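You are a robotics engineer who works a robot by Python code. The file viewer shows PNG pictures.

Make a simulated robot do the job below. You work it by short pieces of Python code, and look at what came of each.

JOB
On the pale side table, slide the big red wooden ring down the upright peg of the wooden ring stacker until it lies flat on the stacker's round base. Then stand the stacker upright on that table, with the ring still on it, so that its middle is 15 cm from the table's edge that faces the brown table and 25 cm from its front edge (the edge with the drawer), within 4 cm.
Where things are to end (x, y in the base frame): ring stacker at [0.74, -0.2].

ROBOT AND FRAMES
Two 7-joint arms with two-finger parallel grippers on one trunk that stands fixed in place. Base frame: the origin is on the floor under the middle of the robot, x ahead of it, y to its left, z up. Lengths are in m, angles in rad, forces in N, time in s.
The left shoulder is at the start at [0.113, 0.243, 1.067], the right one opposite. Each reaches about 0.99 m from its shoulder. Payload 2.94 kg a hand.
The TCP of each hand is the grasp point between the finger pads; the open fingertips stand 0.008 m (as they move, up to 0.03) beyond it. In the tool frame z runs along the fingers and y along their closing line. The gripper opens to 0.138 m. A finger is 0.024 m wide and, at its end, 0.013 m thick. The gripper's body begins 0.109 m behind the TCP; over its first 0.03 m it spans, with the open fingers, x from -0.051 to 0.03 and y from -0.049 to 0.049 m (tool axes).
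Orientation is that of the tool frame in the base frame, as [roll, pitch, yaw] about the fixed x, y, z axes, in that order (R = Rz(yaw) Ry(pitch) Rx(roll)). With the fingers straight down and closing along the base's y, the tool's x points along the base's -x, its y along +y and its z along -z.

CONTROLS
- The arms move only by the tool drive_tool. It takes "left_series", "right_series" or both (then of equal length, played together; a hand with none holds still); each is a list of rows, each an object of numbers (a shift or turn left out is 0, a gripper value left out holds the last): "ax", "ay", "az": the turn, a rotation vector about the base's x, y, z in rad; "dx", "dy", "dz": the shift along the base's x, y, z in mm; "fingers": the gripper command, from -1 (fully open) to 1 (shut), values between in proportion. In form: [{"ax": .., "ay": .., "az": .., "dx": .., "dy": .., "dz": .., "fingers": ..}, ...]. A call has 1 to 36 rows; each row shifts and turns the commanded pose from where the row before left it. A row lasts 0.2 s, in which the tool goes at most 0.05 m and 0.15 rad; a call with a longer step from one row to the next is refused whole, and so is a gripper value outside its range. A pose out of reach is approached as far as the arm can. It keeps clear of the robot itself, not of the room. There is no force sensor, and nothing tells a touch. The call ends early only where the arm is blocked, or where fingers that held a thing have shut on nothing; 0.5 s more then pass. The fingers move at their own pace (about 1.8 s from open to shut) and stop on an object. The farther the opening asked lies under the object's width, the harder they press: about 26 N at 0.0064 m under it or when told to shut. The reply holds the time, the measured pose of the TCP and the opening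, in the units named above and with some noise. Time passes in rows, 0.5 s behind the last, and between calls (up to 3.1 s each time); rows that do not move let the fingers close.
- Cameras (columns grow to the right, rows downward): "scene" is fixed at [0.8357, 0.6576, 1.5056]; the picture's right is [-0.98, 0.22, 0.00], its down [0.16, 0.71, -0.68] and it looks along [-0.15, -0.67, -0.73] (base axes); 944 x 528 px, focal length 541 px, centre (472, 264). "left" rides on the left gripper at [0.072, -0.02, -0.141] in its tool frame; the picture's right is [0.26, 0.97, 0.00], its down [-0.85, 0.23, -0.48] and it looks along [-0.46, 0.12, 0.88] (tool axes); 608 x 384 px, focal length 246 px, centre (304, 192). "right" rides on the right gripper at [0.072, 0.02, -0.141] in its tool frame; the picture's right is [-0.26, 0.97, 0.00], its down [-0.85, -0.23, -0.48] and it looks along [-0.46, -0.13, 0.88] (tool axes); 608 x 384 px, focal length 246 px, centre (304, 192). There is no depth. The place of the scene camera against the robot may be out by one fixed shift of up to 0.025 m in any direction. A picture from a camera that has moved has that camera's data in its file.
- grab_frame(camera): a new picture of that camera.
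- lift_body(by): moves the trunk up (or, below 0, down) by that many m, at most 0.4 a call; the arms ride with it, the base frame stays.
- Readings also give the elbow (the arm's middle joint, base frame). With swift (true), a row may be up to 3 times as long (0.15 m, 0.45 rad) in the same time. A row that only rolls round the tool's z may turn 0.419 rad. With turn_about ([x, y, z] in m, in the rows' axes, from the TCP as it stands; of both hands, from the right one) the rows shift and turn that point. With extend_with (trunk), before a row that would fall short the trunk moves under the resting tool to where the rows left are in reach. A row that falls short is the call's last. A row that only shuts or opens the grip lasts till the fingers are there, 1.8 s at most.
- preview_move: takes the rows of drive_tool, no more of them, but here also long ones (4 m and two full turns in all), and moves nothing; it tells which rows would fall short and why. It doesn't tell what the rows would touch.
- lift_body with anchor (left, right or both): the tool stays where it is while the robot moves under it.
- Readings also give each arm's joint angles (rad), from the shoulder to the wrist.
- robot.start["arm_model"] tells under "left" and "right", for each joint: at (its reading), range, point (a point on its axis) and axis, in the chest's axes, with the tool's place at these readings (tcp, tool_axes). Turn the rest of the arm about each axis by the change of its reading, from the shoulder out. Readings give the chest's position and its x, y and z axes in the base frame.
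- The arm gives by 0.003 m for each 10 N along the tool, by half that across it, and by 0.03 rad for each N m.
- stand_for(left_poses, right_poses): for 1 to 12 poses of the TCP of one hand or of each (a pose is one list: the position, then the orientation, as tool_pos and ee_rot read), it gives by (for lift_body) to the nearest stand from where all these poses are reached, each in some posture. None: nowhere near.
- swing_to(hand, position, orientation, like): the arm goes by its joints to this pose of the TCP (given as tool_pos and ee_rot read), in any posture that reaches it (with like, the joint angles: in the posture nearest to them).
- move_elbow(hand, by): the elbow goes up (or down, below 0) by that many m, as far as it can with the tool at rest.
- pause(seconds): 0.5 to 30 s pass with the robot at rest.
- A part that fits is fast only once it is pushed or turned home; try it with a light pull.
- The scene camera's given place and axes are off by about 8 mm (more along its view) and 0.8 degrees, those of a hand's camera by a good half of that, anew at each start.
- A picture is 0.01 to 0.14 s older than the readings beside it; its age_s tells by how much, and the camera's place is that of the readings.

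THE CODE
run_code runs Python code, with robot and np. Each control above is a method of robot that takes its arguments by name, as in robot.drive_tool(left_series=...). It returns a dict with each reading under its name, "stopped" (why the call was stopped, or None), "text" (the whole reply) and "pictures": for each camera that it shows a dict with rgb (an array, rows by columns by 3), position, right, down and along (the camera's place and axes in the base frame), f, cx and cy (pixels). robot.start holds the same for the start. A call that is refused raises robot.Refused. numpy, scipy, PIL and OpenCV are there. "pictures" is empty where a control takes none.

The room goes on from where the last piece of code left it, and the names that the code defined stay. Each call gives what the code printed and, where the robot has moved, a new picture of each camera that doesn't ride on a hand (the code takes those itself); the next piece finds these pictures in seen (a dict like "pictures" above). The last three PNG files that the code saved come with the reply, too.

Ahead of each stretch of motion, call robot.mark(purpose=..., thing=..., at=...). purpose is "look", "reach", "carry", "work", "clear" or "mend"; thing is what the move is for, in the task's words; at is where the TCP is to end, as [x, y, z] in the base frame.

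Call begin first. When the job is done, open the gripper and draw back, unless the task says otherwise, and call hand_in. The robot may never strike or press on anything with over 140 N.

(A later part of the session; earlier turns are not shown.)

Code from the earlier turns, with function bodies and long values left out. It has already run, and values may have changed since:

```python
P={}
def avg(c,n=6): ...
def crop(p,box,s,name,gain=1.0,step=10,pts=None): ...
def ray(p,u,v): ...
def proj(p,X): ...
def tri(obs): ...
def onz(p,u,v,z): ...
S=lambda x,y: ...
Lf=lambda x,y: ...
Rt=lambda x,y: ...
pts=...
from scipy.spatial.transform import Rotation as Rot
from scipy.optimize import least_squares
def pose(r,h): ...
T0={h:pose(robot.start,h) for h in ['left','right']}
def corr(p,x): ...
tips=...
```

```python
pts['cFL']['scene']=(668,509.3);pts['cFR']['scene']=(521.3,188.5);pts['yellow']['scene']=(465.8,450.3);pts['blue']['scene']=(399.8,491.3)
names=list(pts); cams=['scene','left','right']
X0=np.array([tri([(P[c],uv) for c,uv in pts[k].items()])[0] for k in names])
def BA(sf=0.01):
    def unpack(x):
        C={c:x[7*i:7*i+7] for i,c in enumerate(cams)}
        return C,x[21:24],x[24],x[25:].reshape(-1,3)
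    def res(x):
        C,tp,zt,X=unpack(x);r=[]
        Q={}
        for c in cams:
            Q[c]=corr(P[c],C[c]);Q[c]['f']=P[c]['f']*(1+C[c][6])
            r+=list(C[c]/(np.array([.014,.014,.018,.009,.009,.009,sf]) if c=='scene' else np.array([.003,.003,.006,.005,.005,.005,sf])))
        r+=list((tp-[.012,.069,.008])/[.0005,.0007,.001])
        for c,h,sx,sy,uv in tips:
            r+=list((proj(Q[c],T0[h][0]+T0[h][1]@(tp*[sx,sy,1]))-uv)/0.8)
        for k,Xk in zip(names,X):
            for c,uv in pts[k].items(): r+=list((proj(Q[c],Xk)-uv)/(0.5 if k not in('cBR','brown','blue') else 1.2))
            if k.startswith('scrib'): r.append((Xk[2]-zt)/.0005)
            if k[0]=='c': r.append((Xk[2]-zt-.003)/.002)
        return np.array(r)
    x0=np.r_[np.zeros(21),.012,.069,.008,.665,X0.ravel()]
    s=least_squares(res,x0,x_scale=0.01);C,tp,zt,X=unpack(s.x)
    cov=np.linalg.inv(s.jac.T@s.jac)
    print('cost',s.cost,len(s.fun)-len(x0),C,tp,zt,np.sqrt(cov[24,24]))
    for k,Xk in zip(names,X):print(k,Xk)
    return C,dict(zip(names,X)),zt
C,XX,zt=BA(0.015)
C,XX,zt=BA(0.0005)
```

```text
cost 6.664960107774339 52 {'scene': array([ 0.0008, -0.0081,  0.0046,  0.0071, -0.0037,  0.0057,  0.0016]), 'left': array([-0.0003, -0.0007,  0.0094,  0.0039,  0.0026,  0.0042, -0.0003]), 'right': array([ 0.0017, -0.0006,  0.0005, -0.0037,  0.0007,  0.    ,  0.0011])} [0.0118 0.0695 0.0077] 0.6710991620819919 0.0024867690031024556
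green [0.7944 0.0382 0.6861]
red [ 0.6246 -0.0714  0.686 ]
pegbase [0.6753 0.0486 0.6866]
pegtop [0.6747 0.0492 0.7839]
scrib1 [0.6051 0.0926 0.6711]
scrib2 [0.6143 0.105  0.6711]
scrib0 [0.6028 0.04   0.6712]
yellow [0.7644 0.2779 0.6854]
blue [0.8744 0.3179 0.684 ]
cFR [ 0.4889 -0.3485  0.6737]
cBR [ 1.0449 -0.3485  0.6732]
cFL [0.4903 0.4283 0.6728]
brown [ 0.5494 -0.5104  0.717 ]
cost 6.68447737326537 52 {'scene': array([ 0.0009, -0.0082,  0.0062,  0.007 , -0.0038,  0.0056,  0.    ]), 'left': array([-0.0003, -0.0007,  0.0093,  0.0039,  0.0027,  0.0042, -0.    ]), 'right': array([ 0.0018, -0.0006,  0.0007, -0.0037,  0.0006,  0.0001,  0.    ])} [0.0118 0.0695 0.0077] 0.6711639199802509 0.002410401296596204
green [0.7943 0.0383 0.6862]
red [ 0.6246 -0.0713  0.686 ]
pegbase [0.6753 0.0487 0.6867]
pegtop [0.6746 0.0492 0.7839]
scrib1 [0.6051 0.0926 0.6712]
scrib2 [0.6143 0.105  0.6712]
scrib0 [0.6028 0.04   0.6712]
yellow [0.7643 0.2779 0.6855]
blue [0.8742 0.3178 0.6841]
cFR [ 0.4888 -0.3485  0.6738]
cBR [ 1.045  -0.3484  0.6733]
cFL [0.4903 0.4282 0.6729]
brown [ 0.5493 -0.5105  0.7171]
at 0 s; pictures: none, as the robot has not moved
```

```python
Q={c:corr(P[c],C[c]) for c in cams}
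def circ(c,r,n=60):
    a=np.linspace(0,2*np.pi,n,endpoint=False);return np.array(c)+r*np.stack([np.cos(a),np.sin(a),0*a],1)
def model():
    red=XX['red'];pb=XX['pegbase']
    return np.vstack([circ(red,.0108,20),circ(red-[0,0,.0075],.047),circ(pb,.054),circ(pb-[0,0,.015],.054),circ(pb,.007,14),circ(XX['pegtop'],.007,14)])
crop(P['scene'],(440,250,540,365),10,'a.png',1.4,pts=proj(Q['scene'],model()))
crop(P['right'],(440,10,608,120),7,'b.png',1.8,pts=proj(Q['right'],model()))
yaw=np.radians(45)
ori=[np.pi,0,np.pi+yaw-2*np.pi]
poses=[[.625,-.071,.80]+ori,[.625,-.071,.695]+ori,[.675,.049,.83]+ori,[.675,.049,.71]+ori,[.74,-.2,.78]+ori,[.74,-.2,.9]+ori]
print(robot.stand_for(right_poses=poses)['text'])
rows=[dict(dx=7,dy=314,dz=-190,az=yaw),dict(dz=-127),dict(dz=135),dict(dx=50,dy=120),dict(dz=-120),dict(dz=90),dict(dx=65,dy=-249),dict(dz=-20),dict(dz=120)]
print(robot.preview_move(right_series=rows)['text'])
```

```text
by: -0.2
every row is in reach
at 0 s; pictures: scene, a.png, b.png
```

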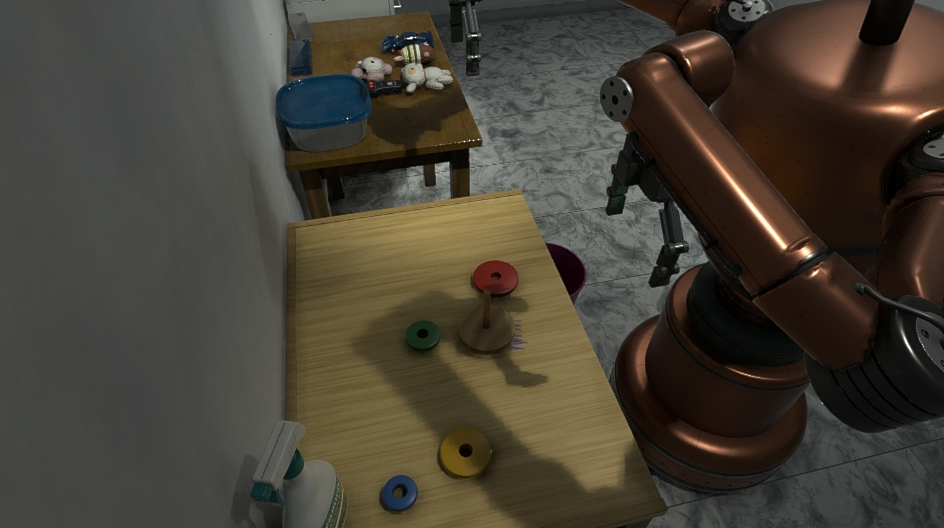

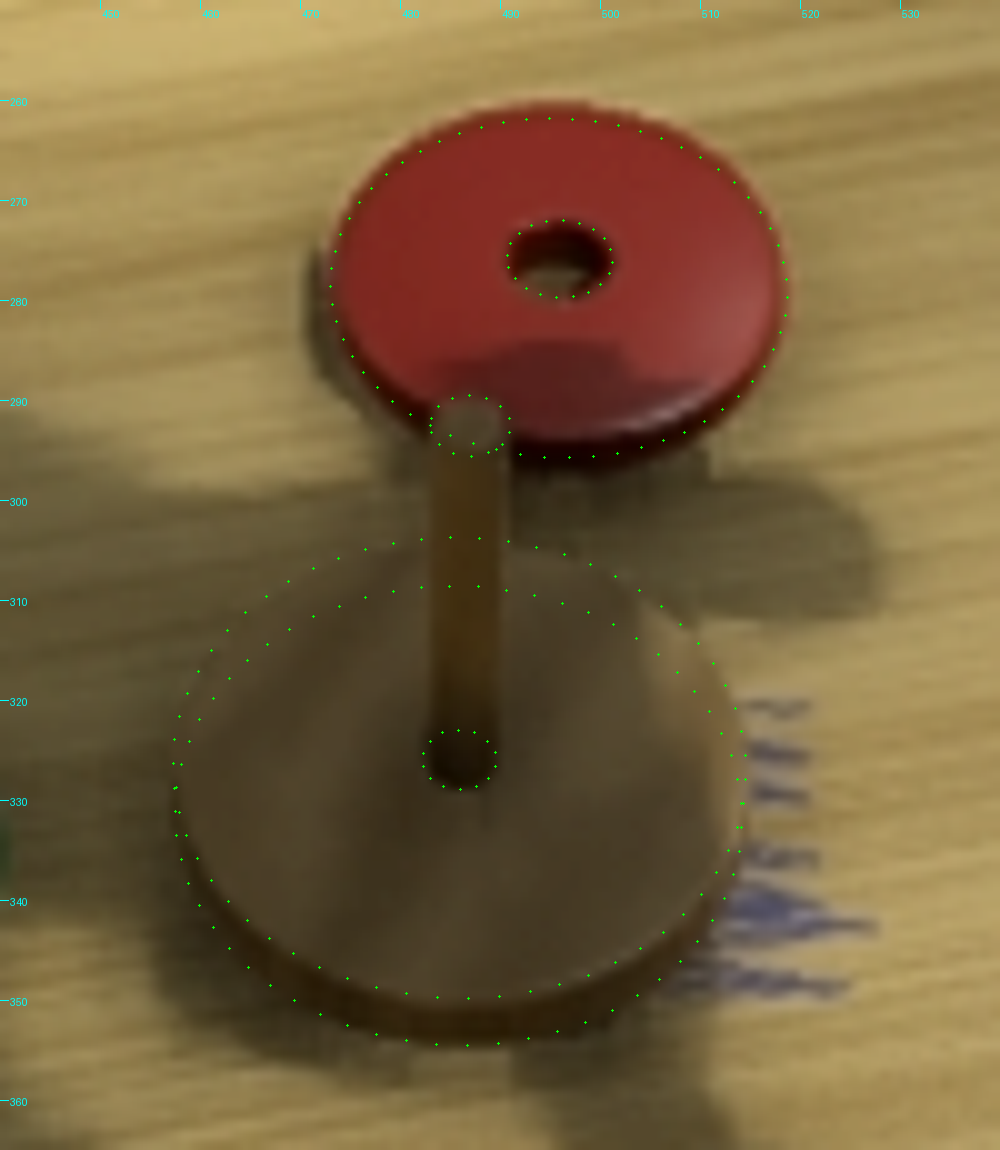

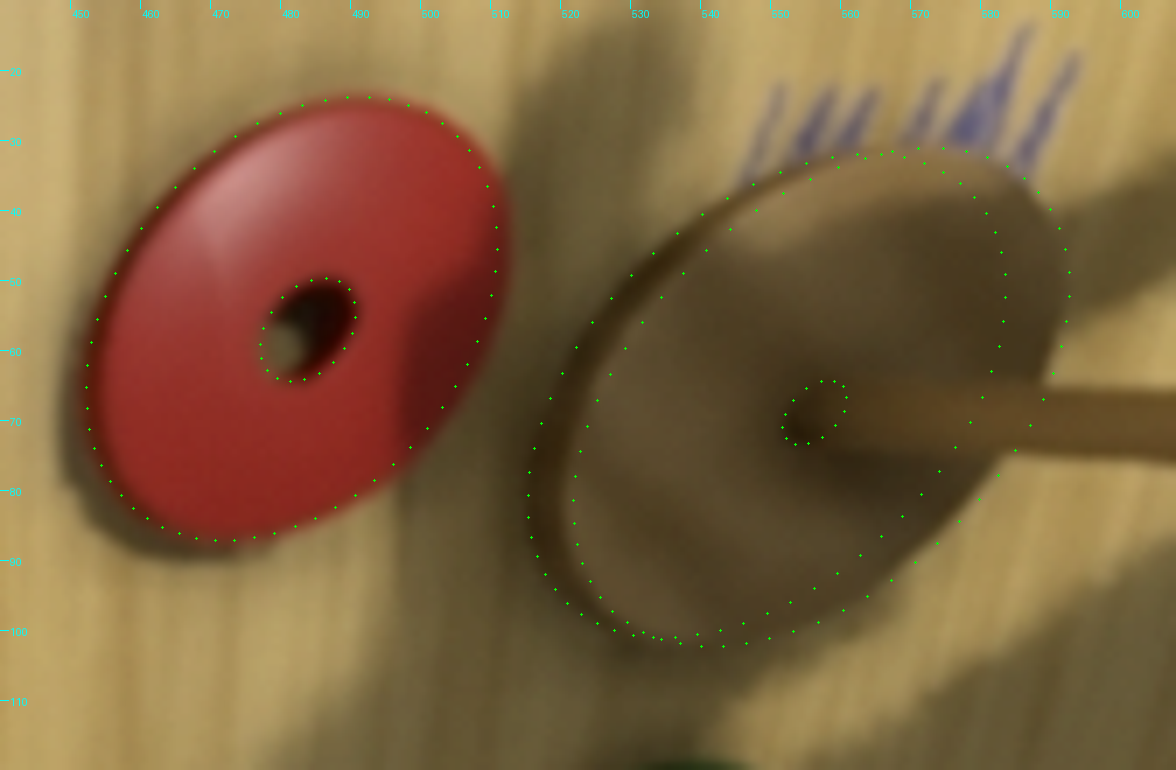

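```python
cmd={'p':np.array(robot.start['right_tool_pos'],float)}
def fing(w): return float(np.clip(1-2*w/0.1383,-1,1))
def ease(n):
    t=np.arange(1,n+1)/n; return t*t*(3-2*t)
def follow(path,rots=None,fingers=None,extra=0,dry=False):
    rows=[];p=cmd['p'].copy();r0=np.zeros(3)
    for i,q in enumerate(path):
        d=(np.array(q)-p)*1000;p=np.array(q,float)
        row=dict(dx=float(d[0]),dy=float(d[1]),dz=float(d[2]))
        if rots is not None:
            a=np.array(rots[i])-r0;r0=np.array(rots[i]);row.update(ax=float(a[0]),ay=float(a[1]),az=float(a[2]))
        if fingers is not None and fingers[i] is not None: row['fingers']=float(fingers[i])
        rows.append(row)
    rows+=[dict(dx=0)]*extra
    if dry: print(robot.preview_move(right_series=rows)['text']);return rows
    r=robot.drive_tool(right_series=rows);cmd['p']=p
    print(r['stopped'],'cmd',p);print(r['text']);return r
def bez(ps,s):
    ps=[np.array(p,float) for p in ps]
    out=[]
    for t in s:
        q=ps
        while len(q)>1:q=[a*(1-t)+b*t for a,b in zip(q,q[1:])]
        out.append(q[0])
    return out
goal=np.array([.6246,-.0713,.755])
n=15;s=ease(n)
path=bez([cmd['p'],[.6246,-.0713,.92],goal],s)
rots=[[0,0,yaw*min(1,t*1.1)] for t in s]
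print(max(np.linalg.norm(np.diff(np.vstack([cmd['p']]+path),axis=0),axis=1)))
rows=follow(path,rots,[None]*6+[fing(.112)]*(n-6),dry=True)
robot.mark(purpose='reach',thing='big red wooden ring',at=[.6246,-.0713,.696])
r=follow(path,rots,[None]*6+[fing(.112)]*(n-6))
def snap(cs=('scene','left','right'),n=5):
    D={c:avg(c,n) for c in cs}
    rr=[robot.grab_frame(camera='right') for i in range(4)]
    try:
        D['pos']=np.mean([x['right_tool_pos'] for x in rr],0);D['R']=Rot.from_euler('xyz',[x['right_ee_rot'] for x in rr]).mean().as_matrix();D['w']=np.mean([x['right_grip_width'] for x in rr])
        print(D['pos'],D['w'],Rot.from_matrix(D['R']).as_euler('xyz'))
    except KeyError: print(rr[0].keys())
    return D
D1=snap()
crop(D1['right'],(0,0,608,384),2,'a.png',1.6,step=50)
crop(D1['left'],(0,0,608,384),2,'b.png',1.6,step=50)
```

```text
0.04564204372214263
every row is in reach
None cmd [ 0.6246 -0.0713  0.755 ]
clock: 3.4
left_tool_pos: [0.485, 0.1573, 0.968]
left_ee_rot: [3.141, -0.002, -3.141]
left_grip_width: 0.1383
left_joint angles: [1.534, 1.058, -0.785, 1.915, -1.388, 1.944, -1.911]
left_elbow: [0.4109, 0.4685, 1.093]
right_tool_pos: [0.6272, -0.0695, 0.7545]
right_ee_rot: [3.14, -0.002, -2.352]
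right_grip_width: 0.1121
right_joint angles: [1.478, 0.77, -1.222, 1.827, 1.454, -1.555, 0.564]
right_elbow: [0.4568, -0.3874, 1.021]
right joints allow a turn about the tool's z of: [2.443, -3.491]
trunk travel left (down, up): [-0.226, 0.508]
chest position: [0.0685, 0.0004, 1.0549]
chest axes: [[0.982, 0.0, -0.1891], [0.0, 1.0, -0.0001], [0.1891, 0.0001, 0.982]]
dict_keys(['stopped', 'text', 'taken', 'pictures'])
at 3 s; pictures: scene, a.png, b.png
```

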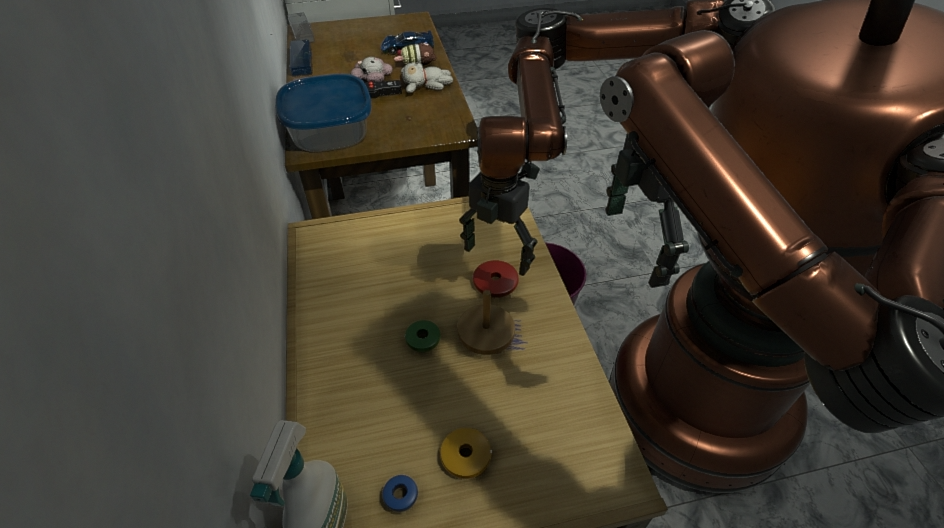

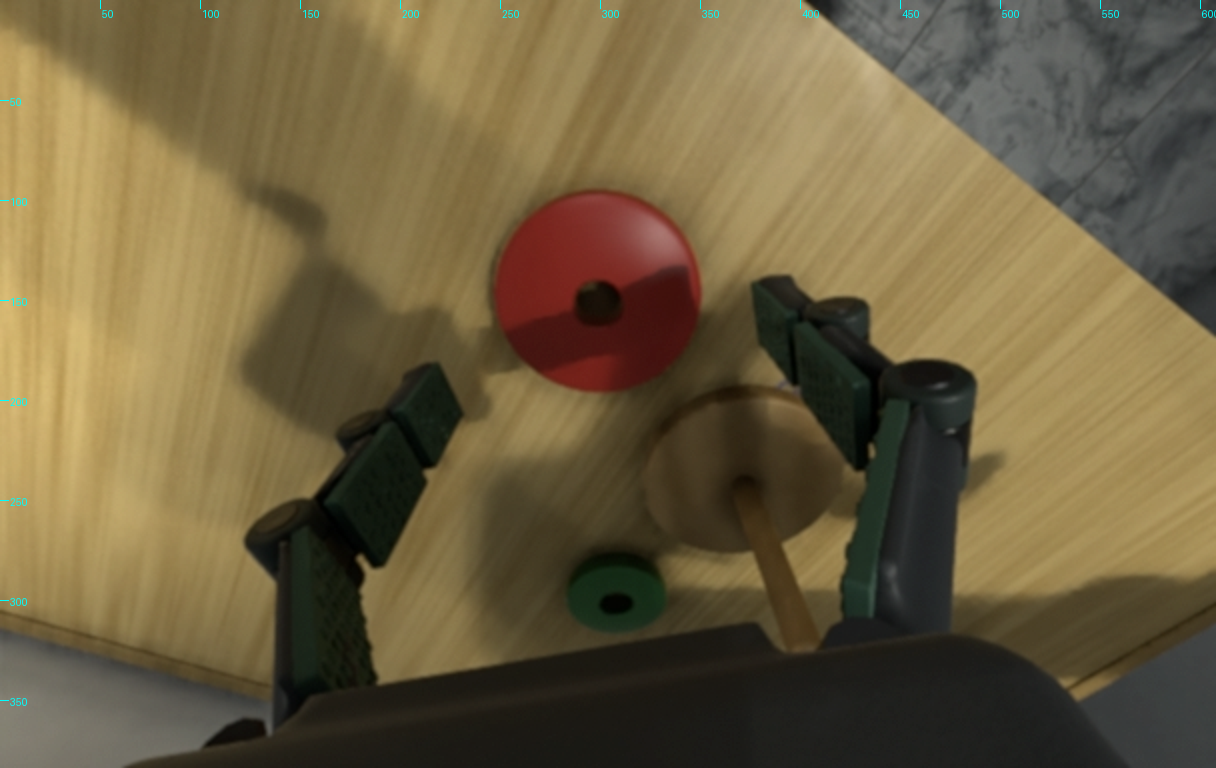

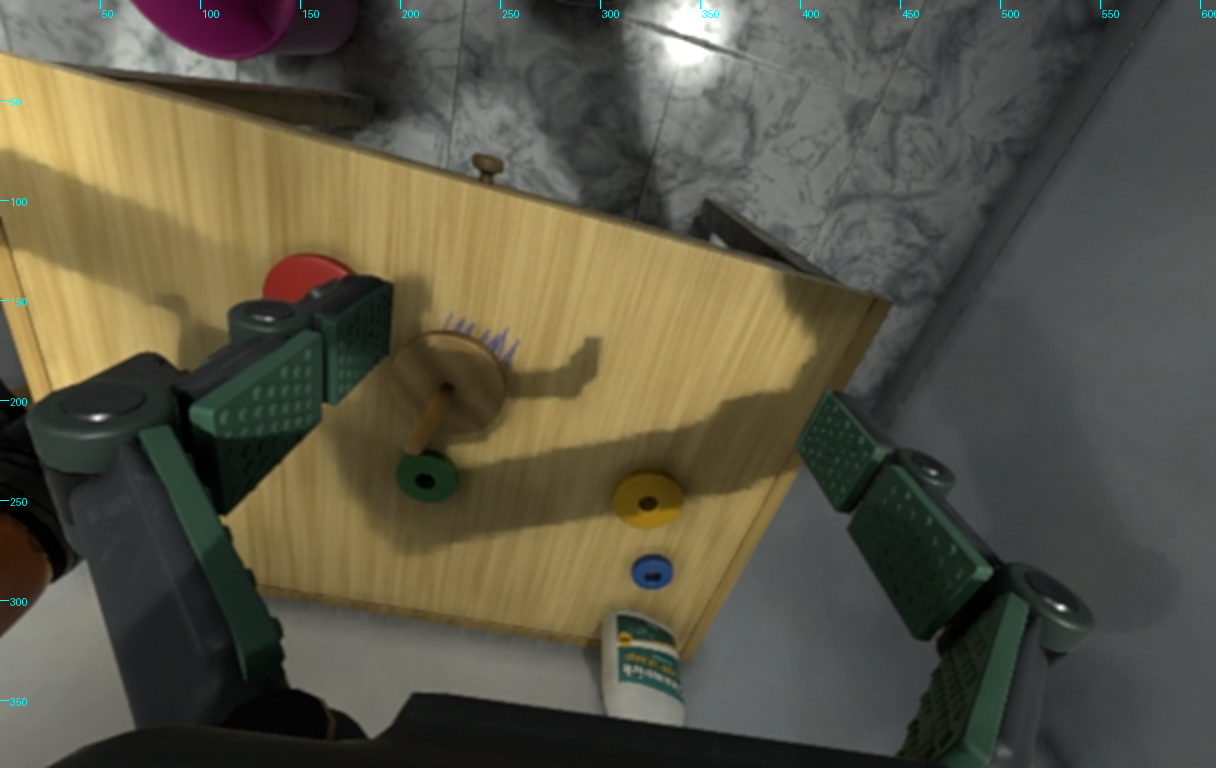

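```python
def Bof(p):
    B=np.stack([p['right'],p['down'],p['along']],1);U,_,Vt=np.linalg.svd(B);return U@Vt
Rc=T0['right'][1].T@Bof(P['right']);tc=T0['right'][1].T@(P['right']['position']-T0['right'][0])
p1,R1=pose(r,'right')
print(tc,R1.T@(D1['right']['position']-p1));print(Rc,R1.T@Bof(D1['right']))
print(D1['right']['position'])
def snap(cs=('scene','left','right'),n=5): return {c:avg(c,n) for c in cs}
D1=snap();print(D1['right']['position'])
print(robot.grab_frame(camera='right')['text'])
q=corr(D1['right'],C['right'])
crop(D1['right'],(230,80,440,330),5,'a.png',1.8,pts=proj(q,np.vstack([model(),circ(XX['green'],.0105,16)])))
crop(D1['right'],(180,120,420,250),6,'b.png',2.2)
crop(D1['scene'],(445,190,555,300),9,'c.png',1.8)
```

```text
[ 0.0719  0.0215 -0.1423] [ 0.0727  0.021  -0.1421]
[[-0.261  -0.8483 -0.4608]
 [ 0.9653 -0.2286 -0.126 ]
 [ 0.0016 -0.4777  0.8785]] [[-0.2629 -0.8489 -0.4586]
 [ 0.9648 -0.2317 -0.1241]
 [-0.0009 -0.4751  0.8799]]
[ 0.5615 -0.1063  0.8968]
[ 0.5615 -0.1063  0.8968]
taken
at 3 s; pictures: a.png, b.png, c.png
```

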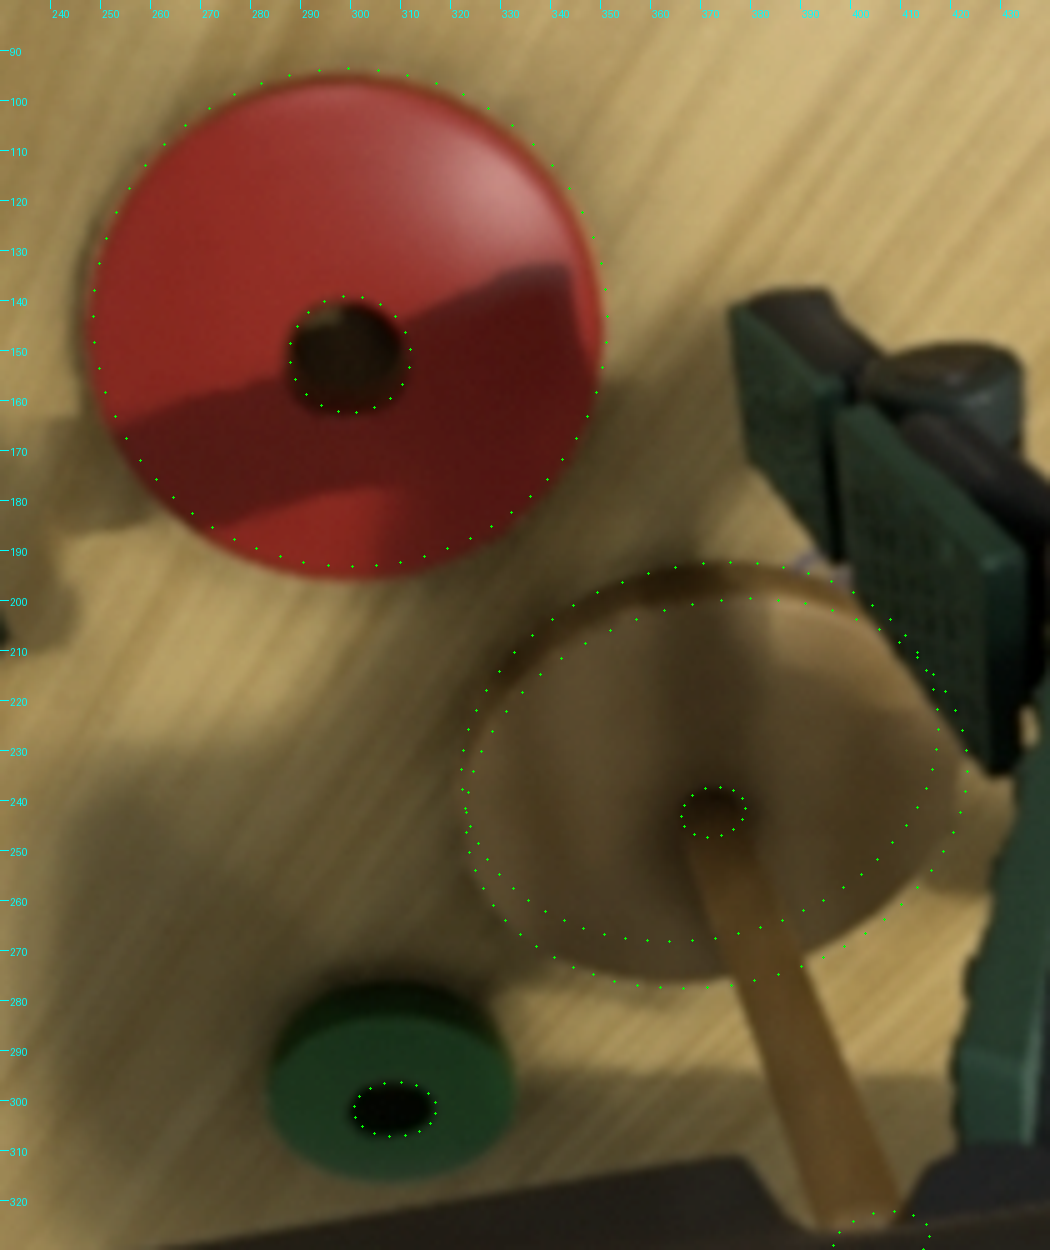

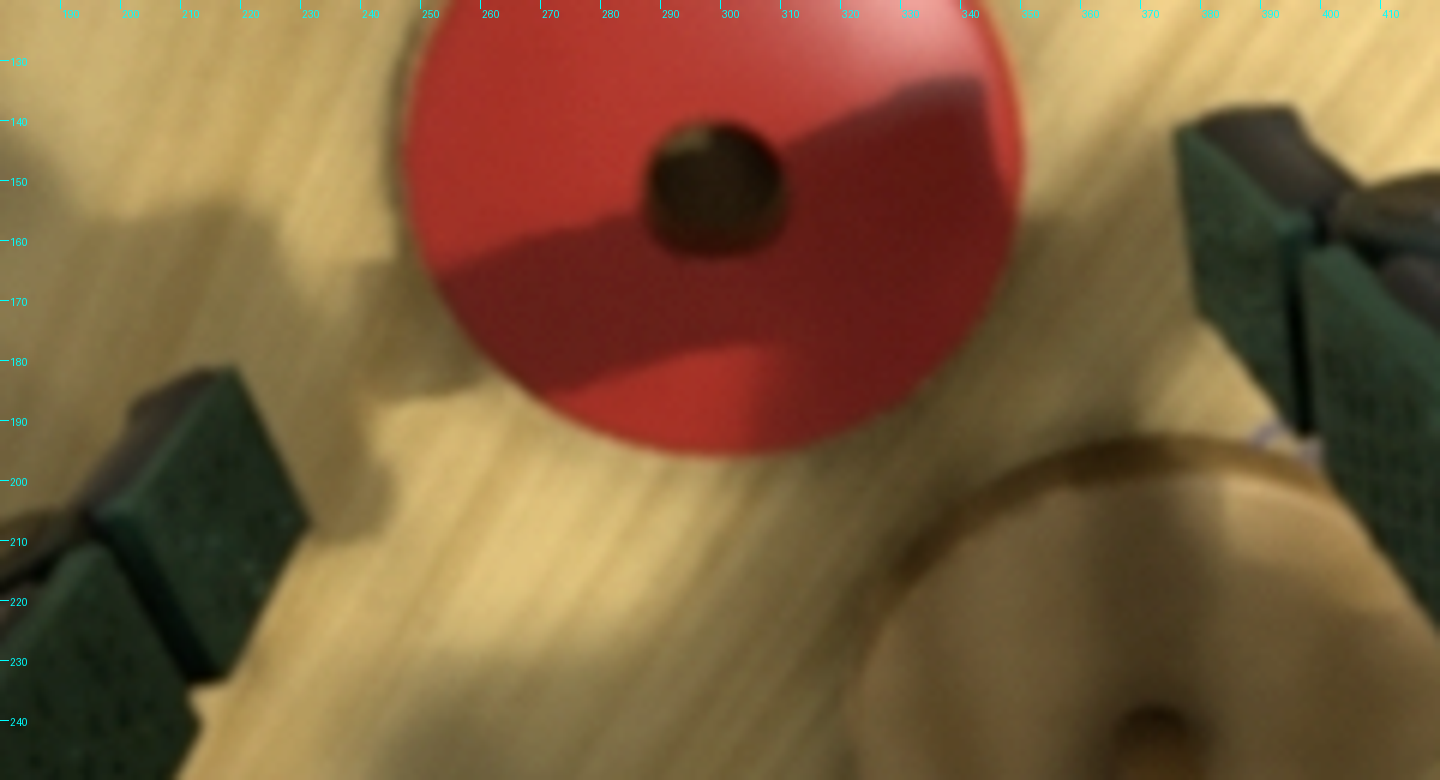

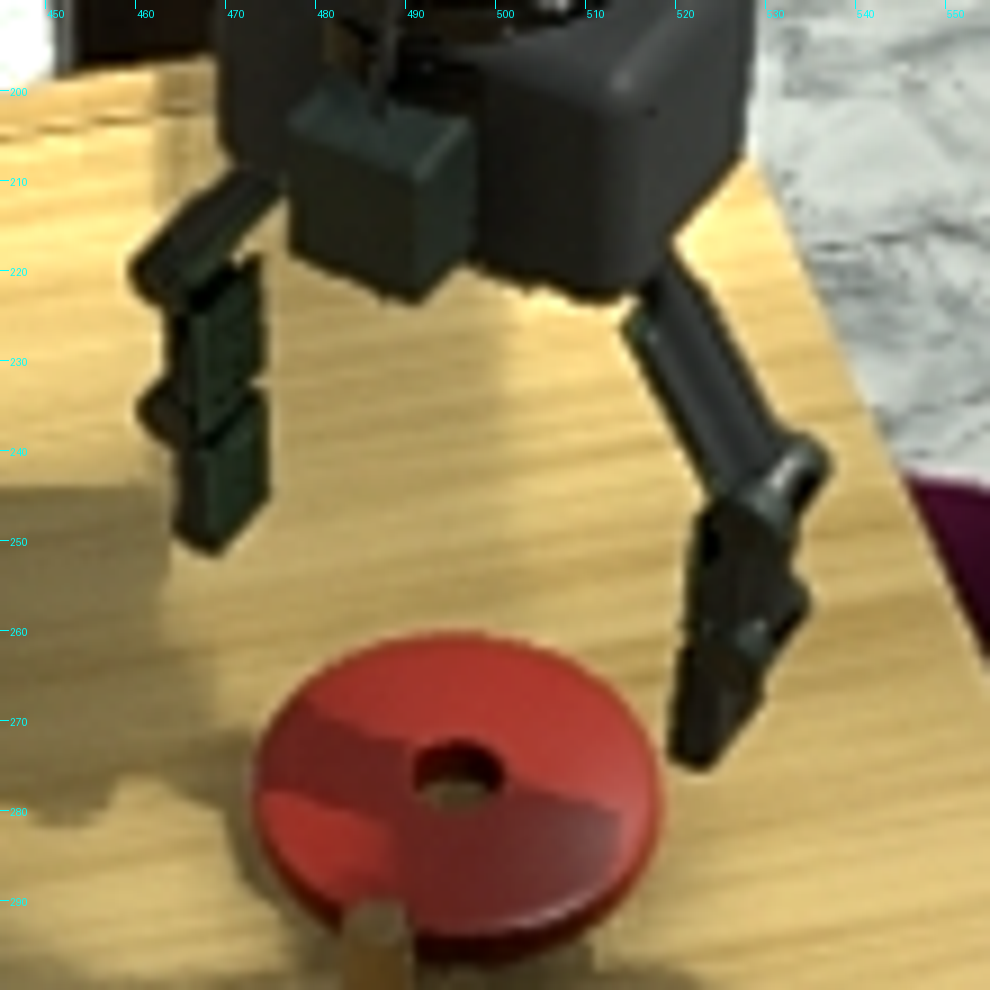

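```python
V={'scene':('scene',P['scene']),'left':('left',P['left']),'right':('right',P['right']),'right1':('right',D1['right'])}
pts['red']['right1']=(299.1,151.5);pts['green']['right1']=(308.2,301.8);pts['pegbase']['right1']=(372.3,242.6)
# mount of the right camera, averaged
Rc=Rot.from_matrix([Rc,R1.T@Bof(D1['right'])]).mean().as_matrix();tc=(tc+R1.T@(D1['right']['position']-p1))/2
print(Rc,tc)
def tool(p):
    R=Bof(p)@Rc.T;return p['position']-R@tc,R
TT={'left':T0['left'],'right':tool(P['right']),'right1':tool(D1['right'])}
print(TT['right1'][0])
tips2=tips+[('right1','right1',1,1,(375.7,141.7)),('right1','right1',-1,1,(379.3,172.7)),('right1','right1',1,-1,(219.3,181.3)),('right1','right1',-1,-1,(231.8,206.8)),('scene','right1',-1,-1,(469.1,251.8)),('scene','right1',1,-1,(475,245.2))]
def BA():
    vs=[v for v in V if v.startswith('right')];nv=len(vs)
    def unpack(x):
        C={c:x[6*i:6*i+6] for i,c in enumerate(cams)}
        E={v:x[24+6*i:30+6*i] for i,v in enumerate(vs)}
        return C,x[18:23],x[23],E,x[24+6*nv:].reshape(-1,3)
    def res(x):
        C,tp,zt,E,X=unpack(x);r=[]
        for c in cams: r+=list(C[c]/(np.array([.014,.014,.018,.009,.009,.009]) if c=='scene' else np.array([.003,.003,.006,.005,.005,.005])))
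        Q0={v:corr(p,C[c]) for v,(c,p) in V.items()};Q=dict(Q0)
        for v in vs:
            Q[v]=corr(Q0[v],E[v]);r+=list(E[v]/[.0003,.0003,.0003,.001,.001,.001])
        r+=list((tp-[.012,.069,.008,.056,.017])/[.0005,.0007,.001,.0007,.01])
        for c,h,sx,sy,uv in tips2:
            t=tp[[0,3,4]] if h=='right1' else tp[:3]
            r+=list((proj(Q0[c],TT[h][0]+TT[h][1]@(t*[sx,sy,1]))-uv)/0.8)
        for k,Xk in zip(names,X):
            for c,uv in pts[k].items(): r+=list((proj(Q[c],Xk)-uv)/(0.5 if k not in('cBR','brown','blue') else 1.2))
            if k.startswith('scrib'): r.append((Xk[2]-zt)/.0005)
            if k[0]=='c': r.append((Xk[2]-zt-.003)/.002)
        return np.array(r)
    x0=np.r_[np.zeros(18),.012,.069,.008,.056,.017,.665,np.zeros(6*nv),X0.ravel()]
    s=least_squares(res,x0,x_scale=0.01);C,tp,zt,E,X=unpack(s.x)
    cov=np.linalg.inv(s.jac.T@s.jac)
    print('cost',s.cost,len(s.fun)-len(x0),C,tp,zt,np.sqrt(cov[23,23]),np.sqrt(cov[23,23]+cov[22,22]+2*cov[22,23]))
    for k,Xk in zip(names,X):print(k,Xk)
    return C,dict(zip(names,X)),zt
C,XX,zt=BA()
```

```text
[[-0.262  -0.8486 -0.4597]
 [ 0.9651 -0.2302 -0.1251]
 [ 0.0003 -0.4764  0.8792]] [ 0.0723  0.0212 -0.1422]
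[ 0.6269 -0.07    0.7543]
cost 8.743749836944401 70 {'scene': array([ 0.0019, -0.0087,  0.0046,  0.0061, -0.0054,  0.006 ]), 'left': array([-0.0005, -0.0009,  0.0096,  0.0026,  0.0035,  0.0038]), 'right': array([ 0.002 , -0.0001,  0.0011, -0.0046,  0.001 , -0.0012])} [0.0117 0.0694 0.0077 0.0562 0.0179] 0.6706281310229664 0.0016376728796165814 0.001326884818093817
green [0.7953 0.0386 0.6858]
red [ 0.6256 -0.0712  0.6858]
pegbase [0.676  0.0491 0.6864]
pegtop [0.6752 0.0494 0.7836]
scrib1 [0.6058 0.0929 0.6707]
scrib2 [0.615  0.1054 0.6707]
scrib0 [0.6035 0.0403 0.6707]
yellow [0.7651 0.2786 0.6852]
blue [0.8751 0.3186 0.6839]
cFR [ 0.4899 -0.3486  0.6732]
cBR [ 1.0469 -0.3482  0.6729]
cFL [0.4906 0.429  0.6723]
brown [ 0.5506 -0.5107  0.7166]
at 3 s; pictures: none, as the robot has not moved
```

```python
print(TT['right'][0])
cmd['p']=np.array([.6262,-.0705,.7546])
goal=np.array([.6256,-.0712,.6965])
robot.mark(purpose='reach',thing='big red wooden ring',at=goal.tolist())
r=follow(bez([cmd['p'],goal],ease(6)))
D2=snap();print(tool(D2['right'])[0])
q=corr(D2['right'],C['right'])
crop(D2['right'],(180,90,440,310),5,'a.png',2.0,pts=proj(q,model()))
crop(D2['scene'],(445,210,555,320),9,'c.png',1.8)
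```

```text
[ 0.6187 -0.3848  1.0125]
None cmd [ 0.6256 -0.0712  0.6965]
clock: 5.0
left_tool_pos: [0.485, 0.1573, 0.968]
left_ee_rot: [3.141, -0.002, -3.141]
left_grip_width: 0.1383
left_joint angles: [1.532, 1.058, -0.785, 1.915, -1.388, 1.944, -1.911]
left_elbow: [0.4109, 0.4685, 1.093]
right_tool_pos: [0.6266, -0.0712, 0.6975]
right_ee_rot: [3.139, -0.001, -2.355]
right_grip_width: 0.1121
right_joint angles: [1.415, 0.742, -1.288, 1.791, 1.37, -1.475, 0.552]
right_elbow: [0.451, -0.3817, 0.9942]
right joints allow a turn about the tool's z of: [2.618, -3.491]
trunk travel left (down, up): [-0.226, 0.508]
chest position: [0.0684, 0.0004, 1.0552]
chest axes: [[0.982, 0.0, -0.1888], [0.0, 1.0, -0.0001], [0.1888, 0.0001, 0.982]]
[ 0.6263 -0.071   0.6972]
at 5 s; pictures: scene, a.png, c.png
```

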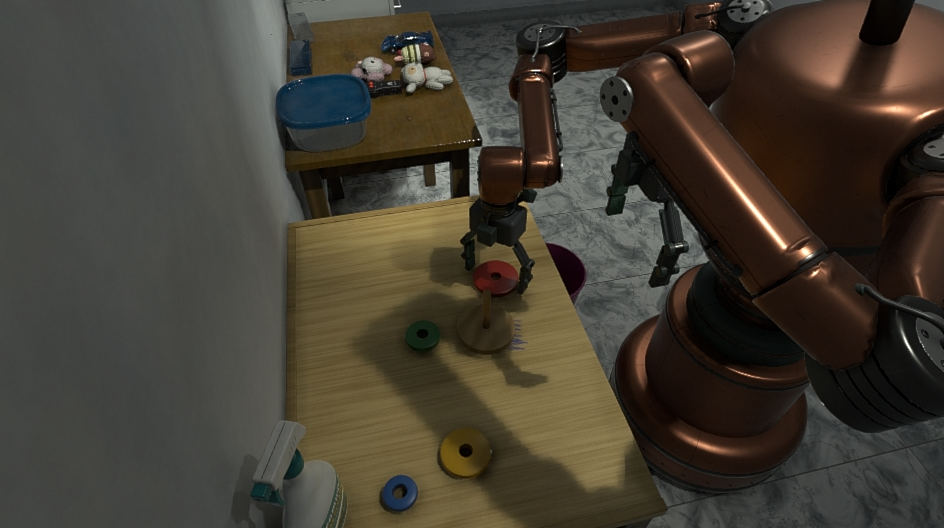

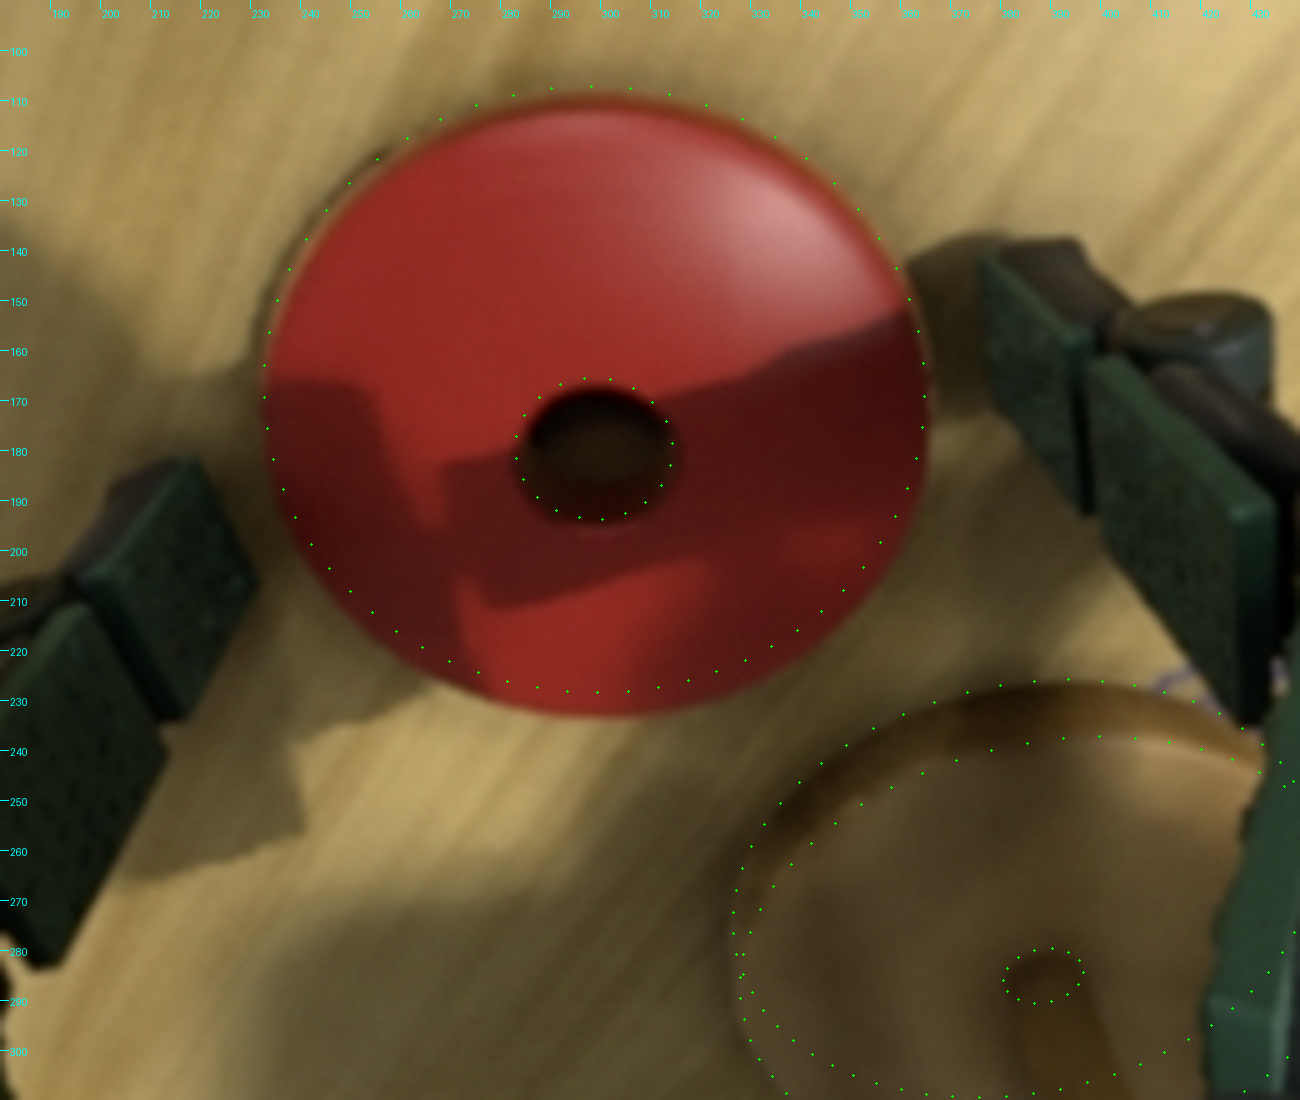

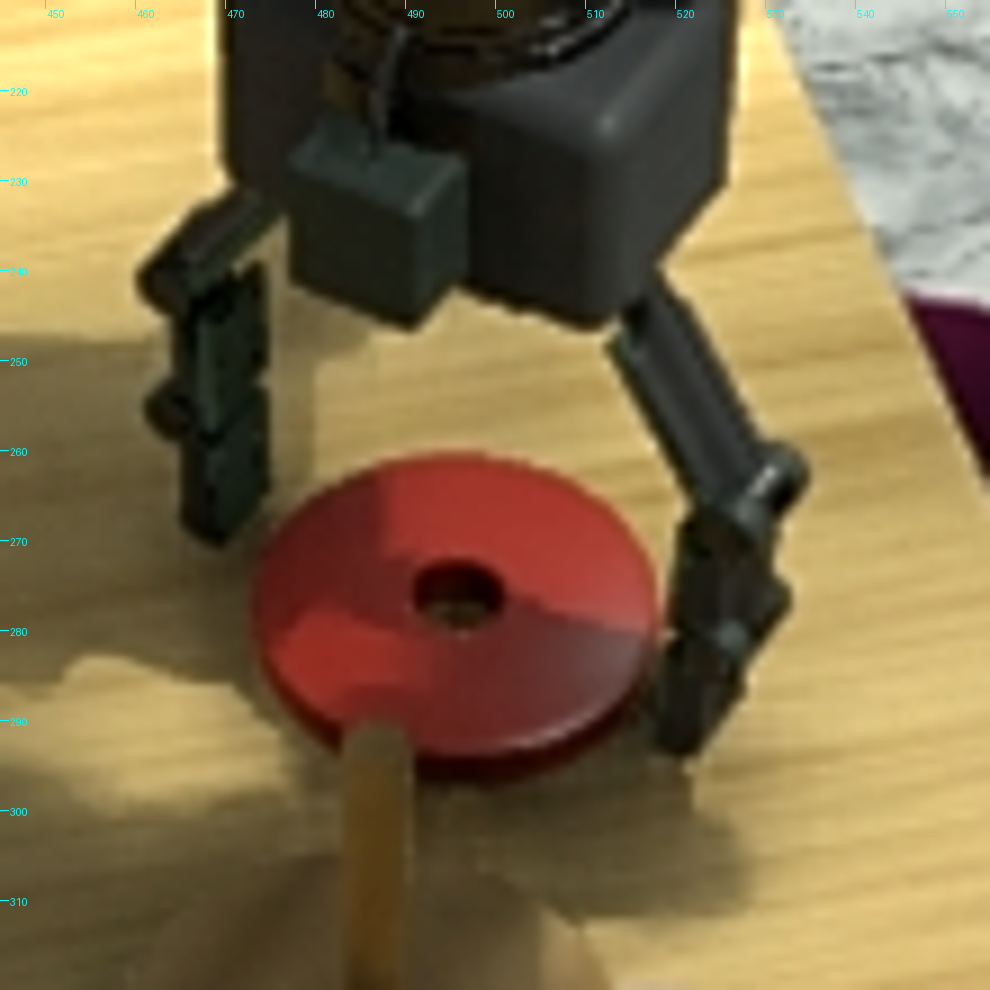

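```python
r=robot.drive_tool(right_series=[dict(fingers=fing(.082))]);print(r['text'])
D3=snap();print(tool(D3['right'])[0])
q=corr(D3['right'],C['right'])
crop(D3['right'],(180,90,440,310),5,'a.png',2.0,pts=proj(q,model()))
crop(D3['scene'],(445,210,555,320),9,'c.png',1.8)
```

```text
clock: 5.9
left_tool_pos: [0.485, 0.1574, 0.968]
left_ee_rot: [3.141, -0.002, -3.141]
left_grip_width: 0.1383
left_joint angles: [1.532, 1.058, -0.785, 1.915, -1.388, 1.944, -1.911]
left_elbow: [0.4109, 0.4685, 1.093]
right_tool_pos: [0.6257, -0.0716, 0.6979]
right_ee_rot: [-3.139, 0.004, -2.355]
right_grip_width: 0.0925
right_joint angles: [1.414, 0.745, -1.29, 1.799, 1.361, -1.473, 0.557]
right_elbow: [0.4512, -0.3835, 0.9932]
right joints allow a turn about the tool's z of: [2.618, -3.491]
trunk travel left (down, up): [-0.226, 0.508]
chest position: [0.0683, 0.0004, 1.0552]
chest axes: [[0.982, 0.0, -0.1887], [0.0, 1.0, -0.0001], [0.1887, 0.0001, 0.982]]
[ 0.6251 -0.0732  0.6966]
at 6 s; pictures: scene, a.png, c.png
```

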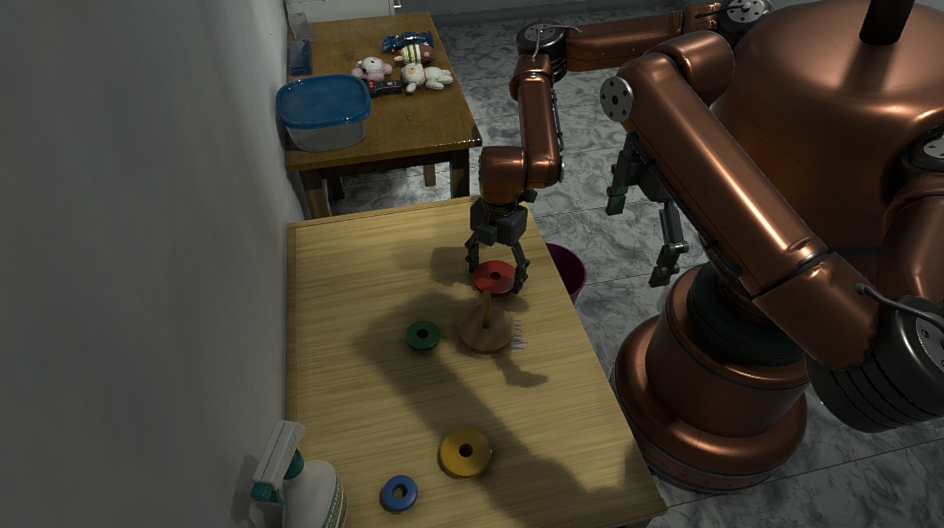

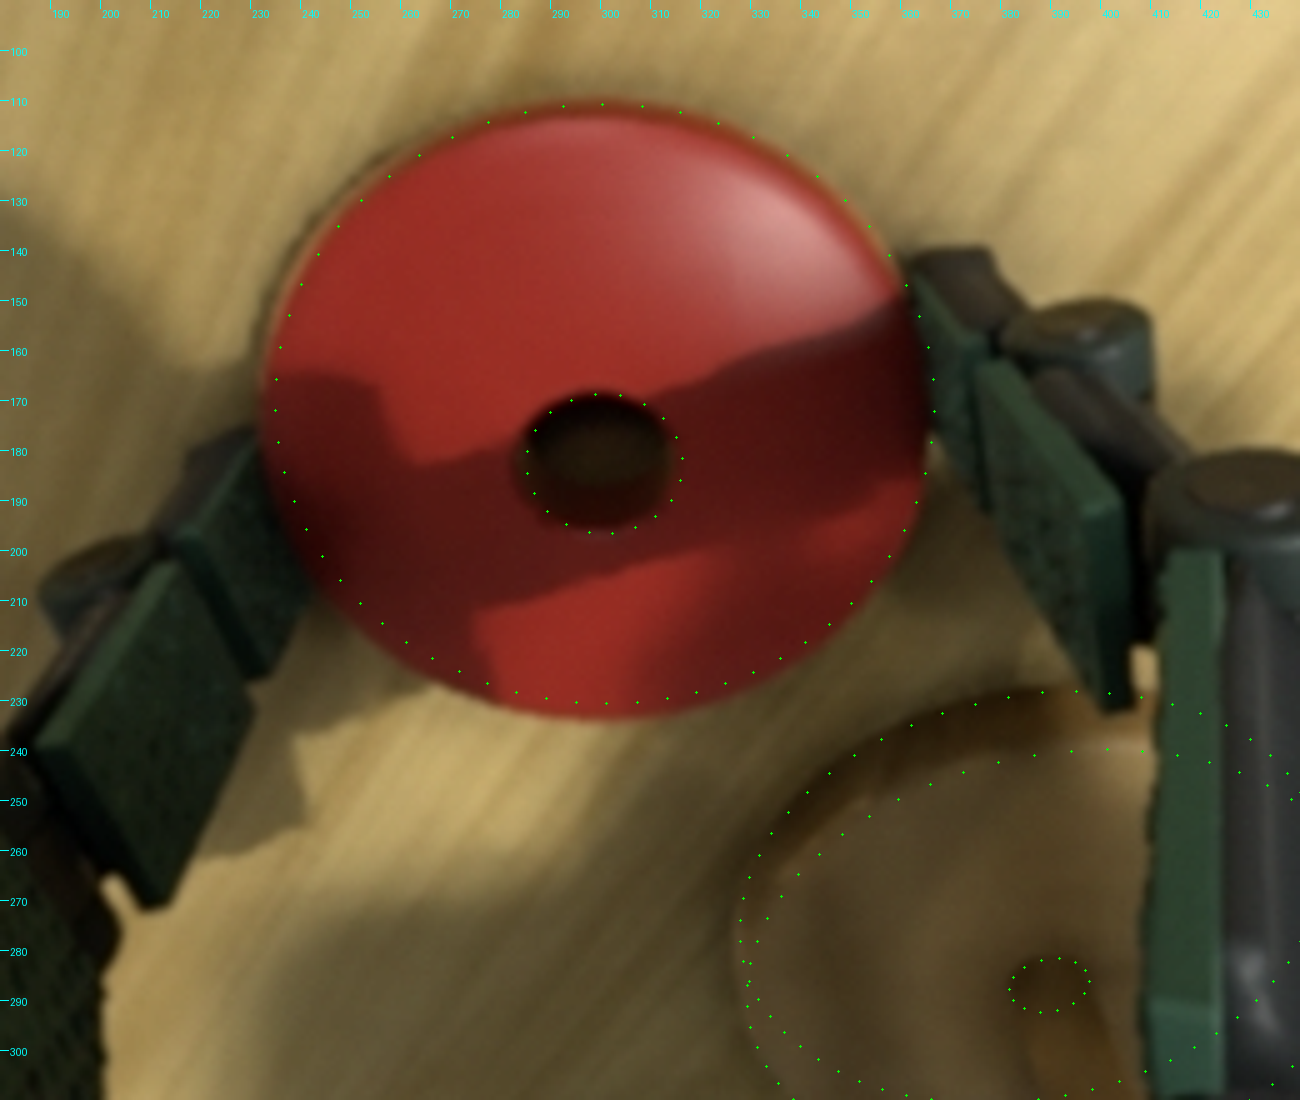

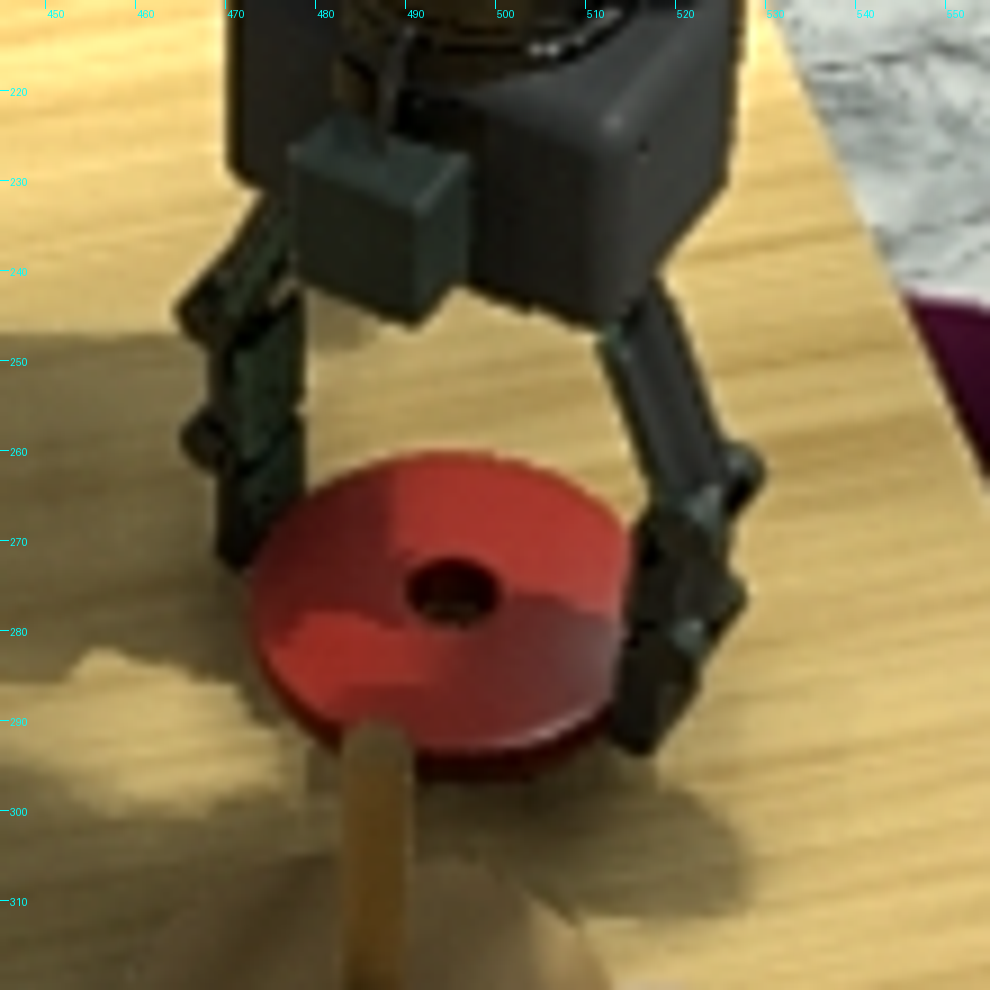

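```python
cmd['p']=np.array([.6261,-.0715,.6973])
goal=np.array([.6757,.0492,.818])
n=13
path=bez([cmd['p'],[.6261,-.0715,.84],[.635,-.05,.86],[.6757,.0492,.85],goal],ease(n))
for p in path: print(p,np.hypot(*(p[:2]-goal[:2])).round(3))
print(max(np.linalg.norm(np.diff(np.vstack([cmd['p']]+path),axis=0),axis=1)))
robot.mark(purpose='carry',thing='big red wooden ring',at=goal.tolist())
r=follow(path)
D4=snap();print(tool(D4['right'])[0])
q=corr(D4['right'],C['right'])
crop(D4['right'],(180,90,440,310),5,'a.png',2.0,pts=proj(q,circ(XX['pegtop'],.007,14)))
crop(D4['left'],(140,160,280,300),7,'b.png',2.0)
crop(D4['scene'],(435,240,545,360),9,'c.png',1.8)
```

```text
[ 0.6261 -0.0715  0.7067] 0.13
[ 0.6263 -0.0709  0.7308] 0.13
[ 0.6273 -0.0687  0.7619] 0.127
[ 0.6296 -0.0629  0.7927] 0.121
[ 0.6341 -0.0521  0.8178] 0.11
[ 0.6408 -0.0357  0.8346] 0.092
[ 0.6494 -0.015   0.8428] 0.069
[0.6584 0.007  0.8437] 0.046
[0.6663 0.0264 0.8396] 0.025
[0.6719 0.04   0.8328] 0.01
[0.6748 0.047  0.8256] 0.002
[0.6756 0.049  0.8201] 0.0
[0.6757 0.0492 0.818 ] 0.0
0.03140727652522234
None cmd [0.6757 0.0492 0.818 ]
clock: 9.6
left_tool_pos: [0.4851, 0.1575, 0.9679]
left_ee_rot: [3.141, -0.002, -3.141]
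left_grip_width: 0.1383
left_joint angles: [1.534, 1.058, -0.784, 1.915, -1.386, 1.946, -1.911]
left_elbow: [0.414, 0.4706, 1.0933]
right_tool_pos: [0.6745, 0.0496, 0.8183]
right_ee_rot: [-3.138, 0.002, -2.354]
right_grip_width: 0.0925
right_joint angles: [1.679, 0.466, -1.204, 1.435, 1.52, -1.627, 0.518]
right_elbow: [0.4885, -0.2605, 1.0577]
right joints allow a turn about the tool's z of: [2.443, -3.491]
trunk travel left (down, up): [-0.226, 0.508]
chest position: [0.0695, 0.0001, 1.0552]
chest axes: [[0.9818, 0.0, -0.1897], [0.0, 1.0, -0.0002], [0.1897, 0.0002, 0.9818]]
[0.676  0.0486 0.8177]
at 10 s; pictures: scene, a.png, b.png, c.png
```

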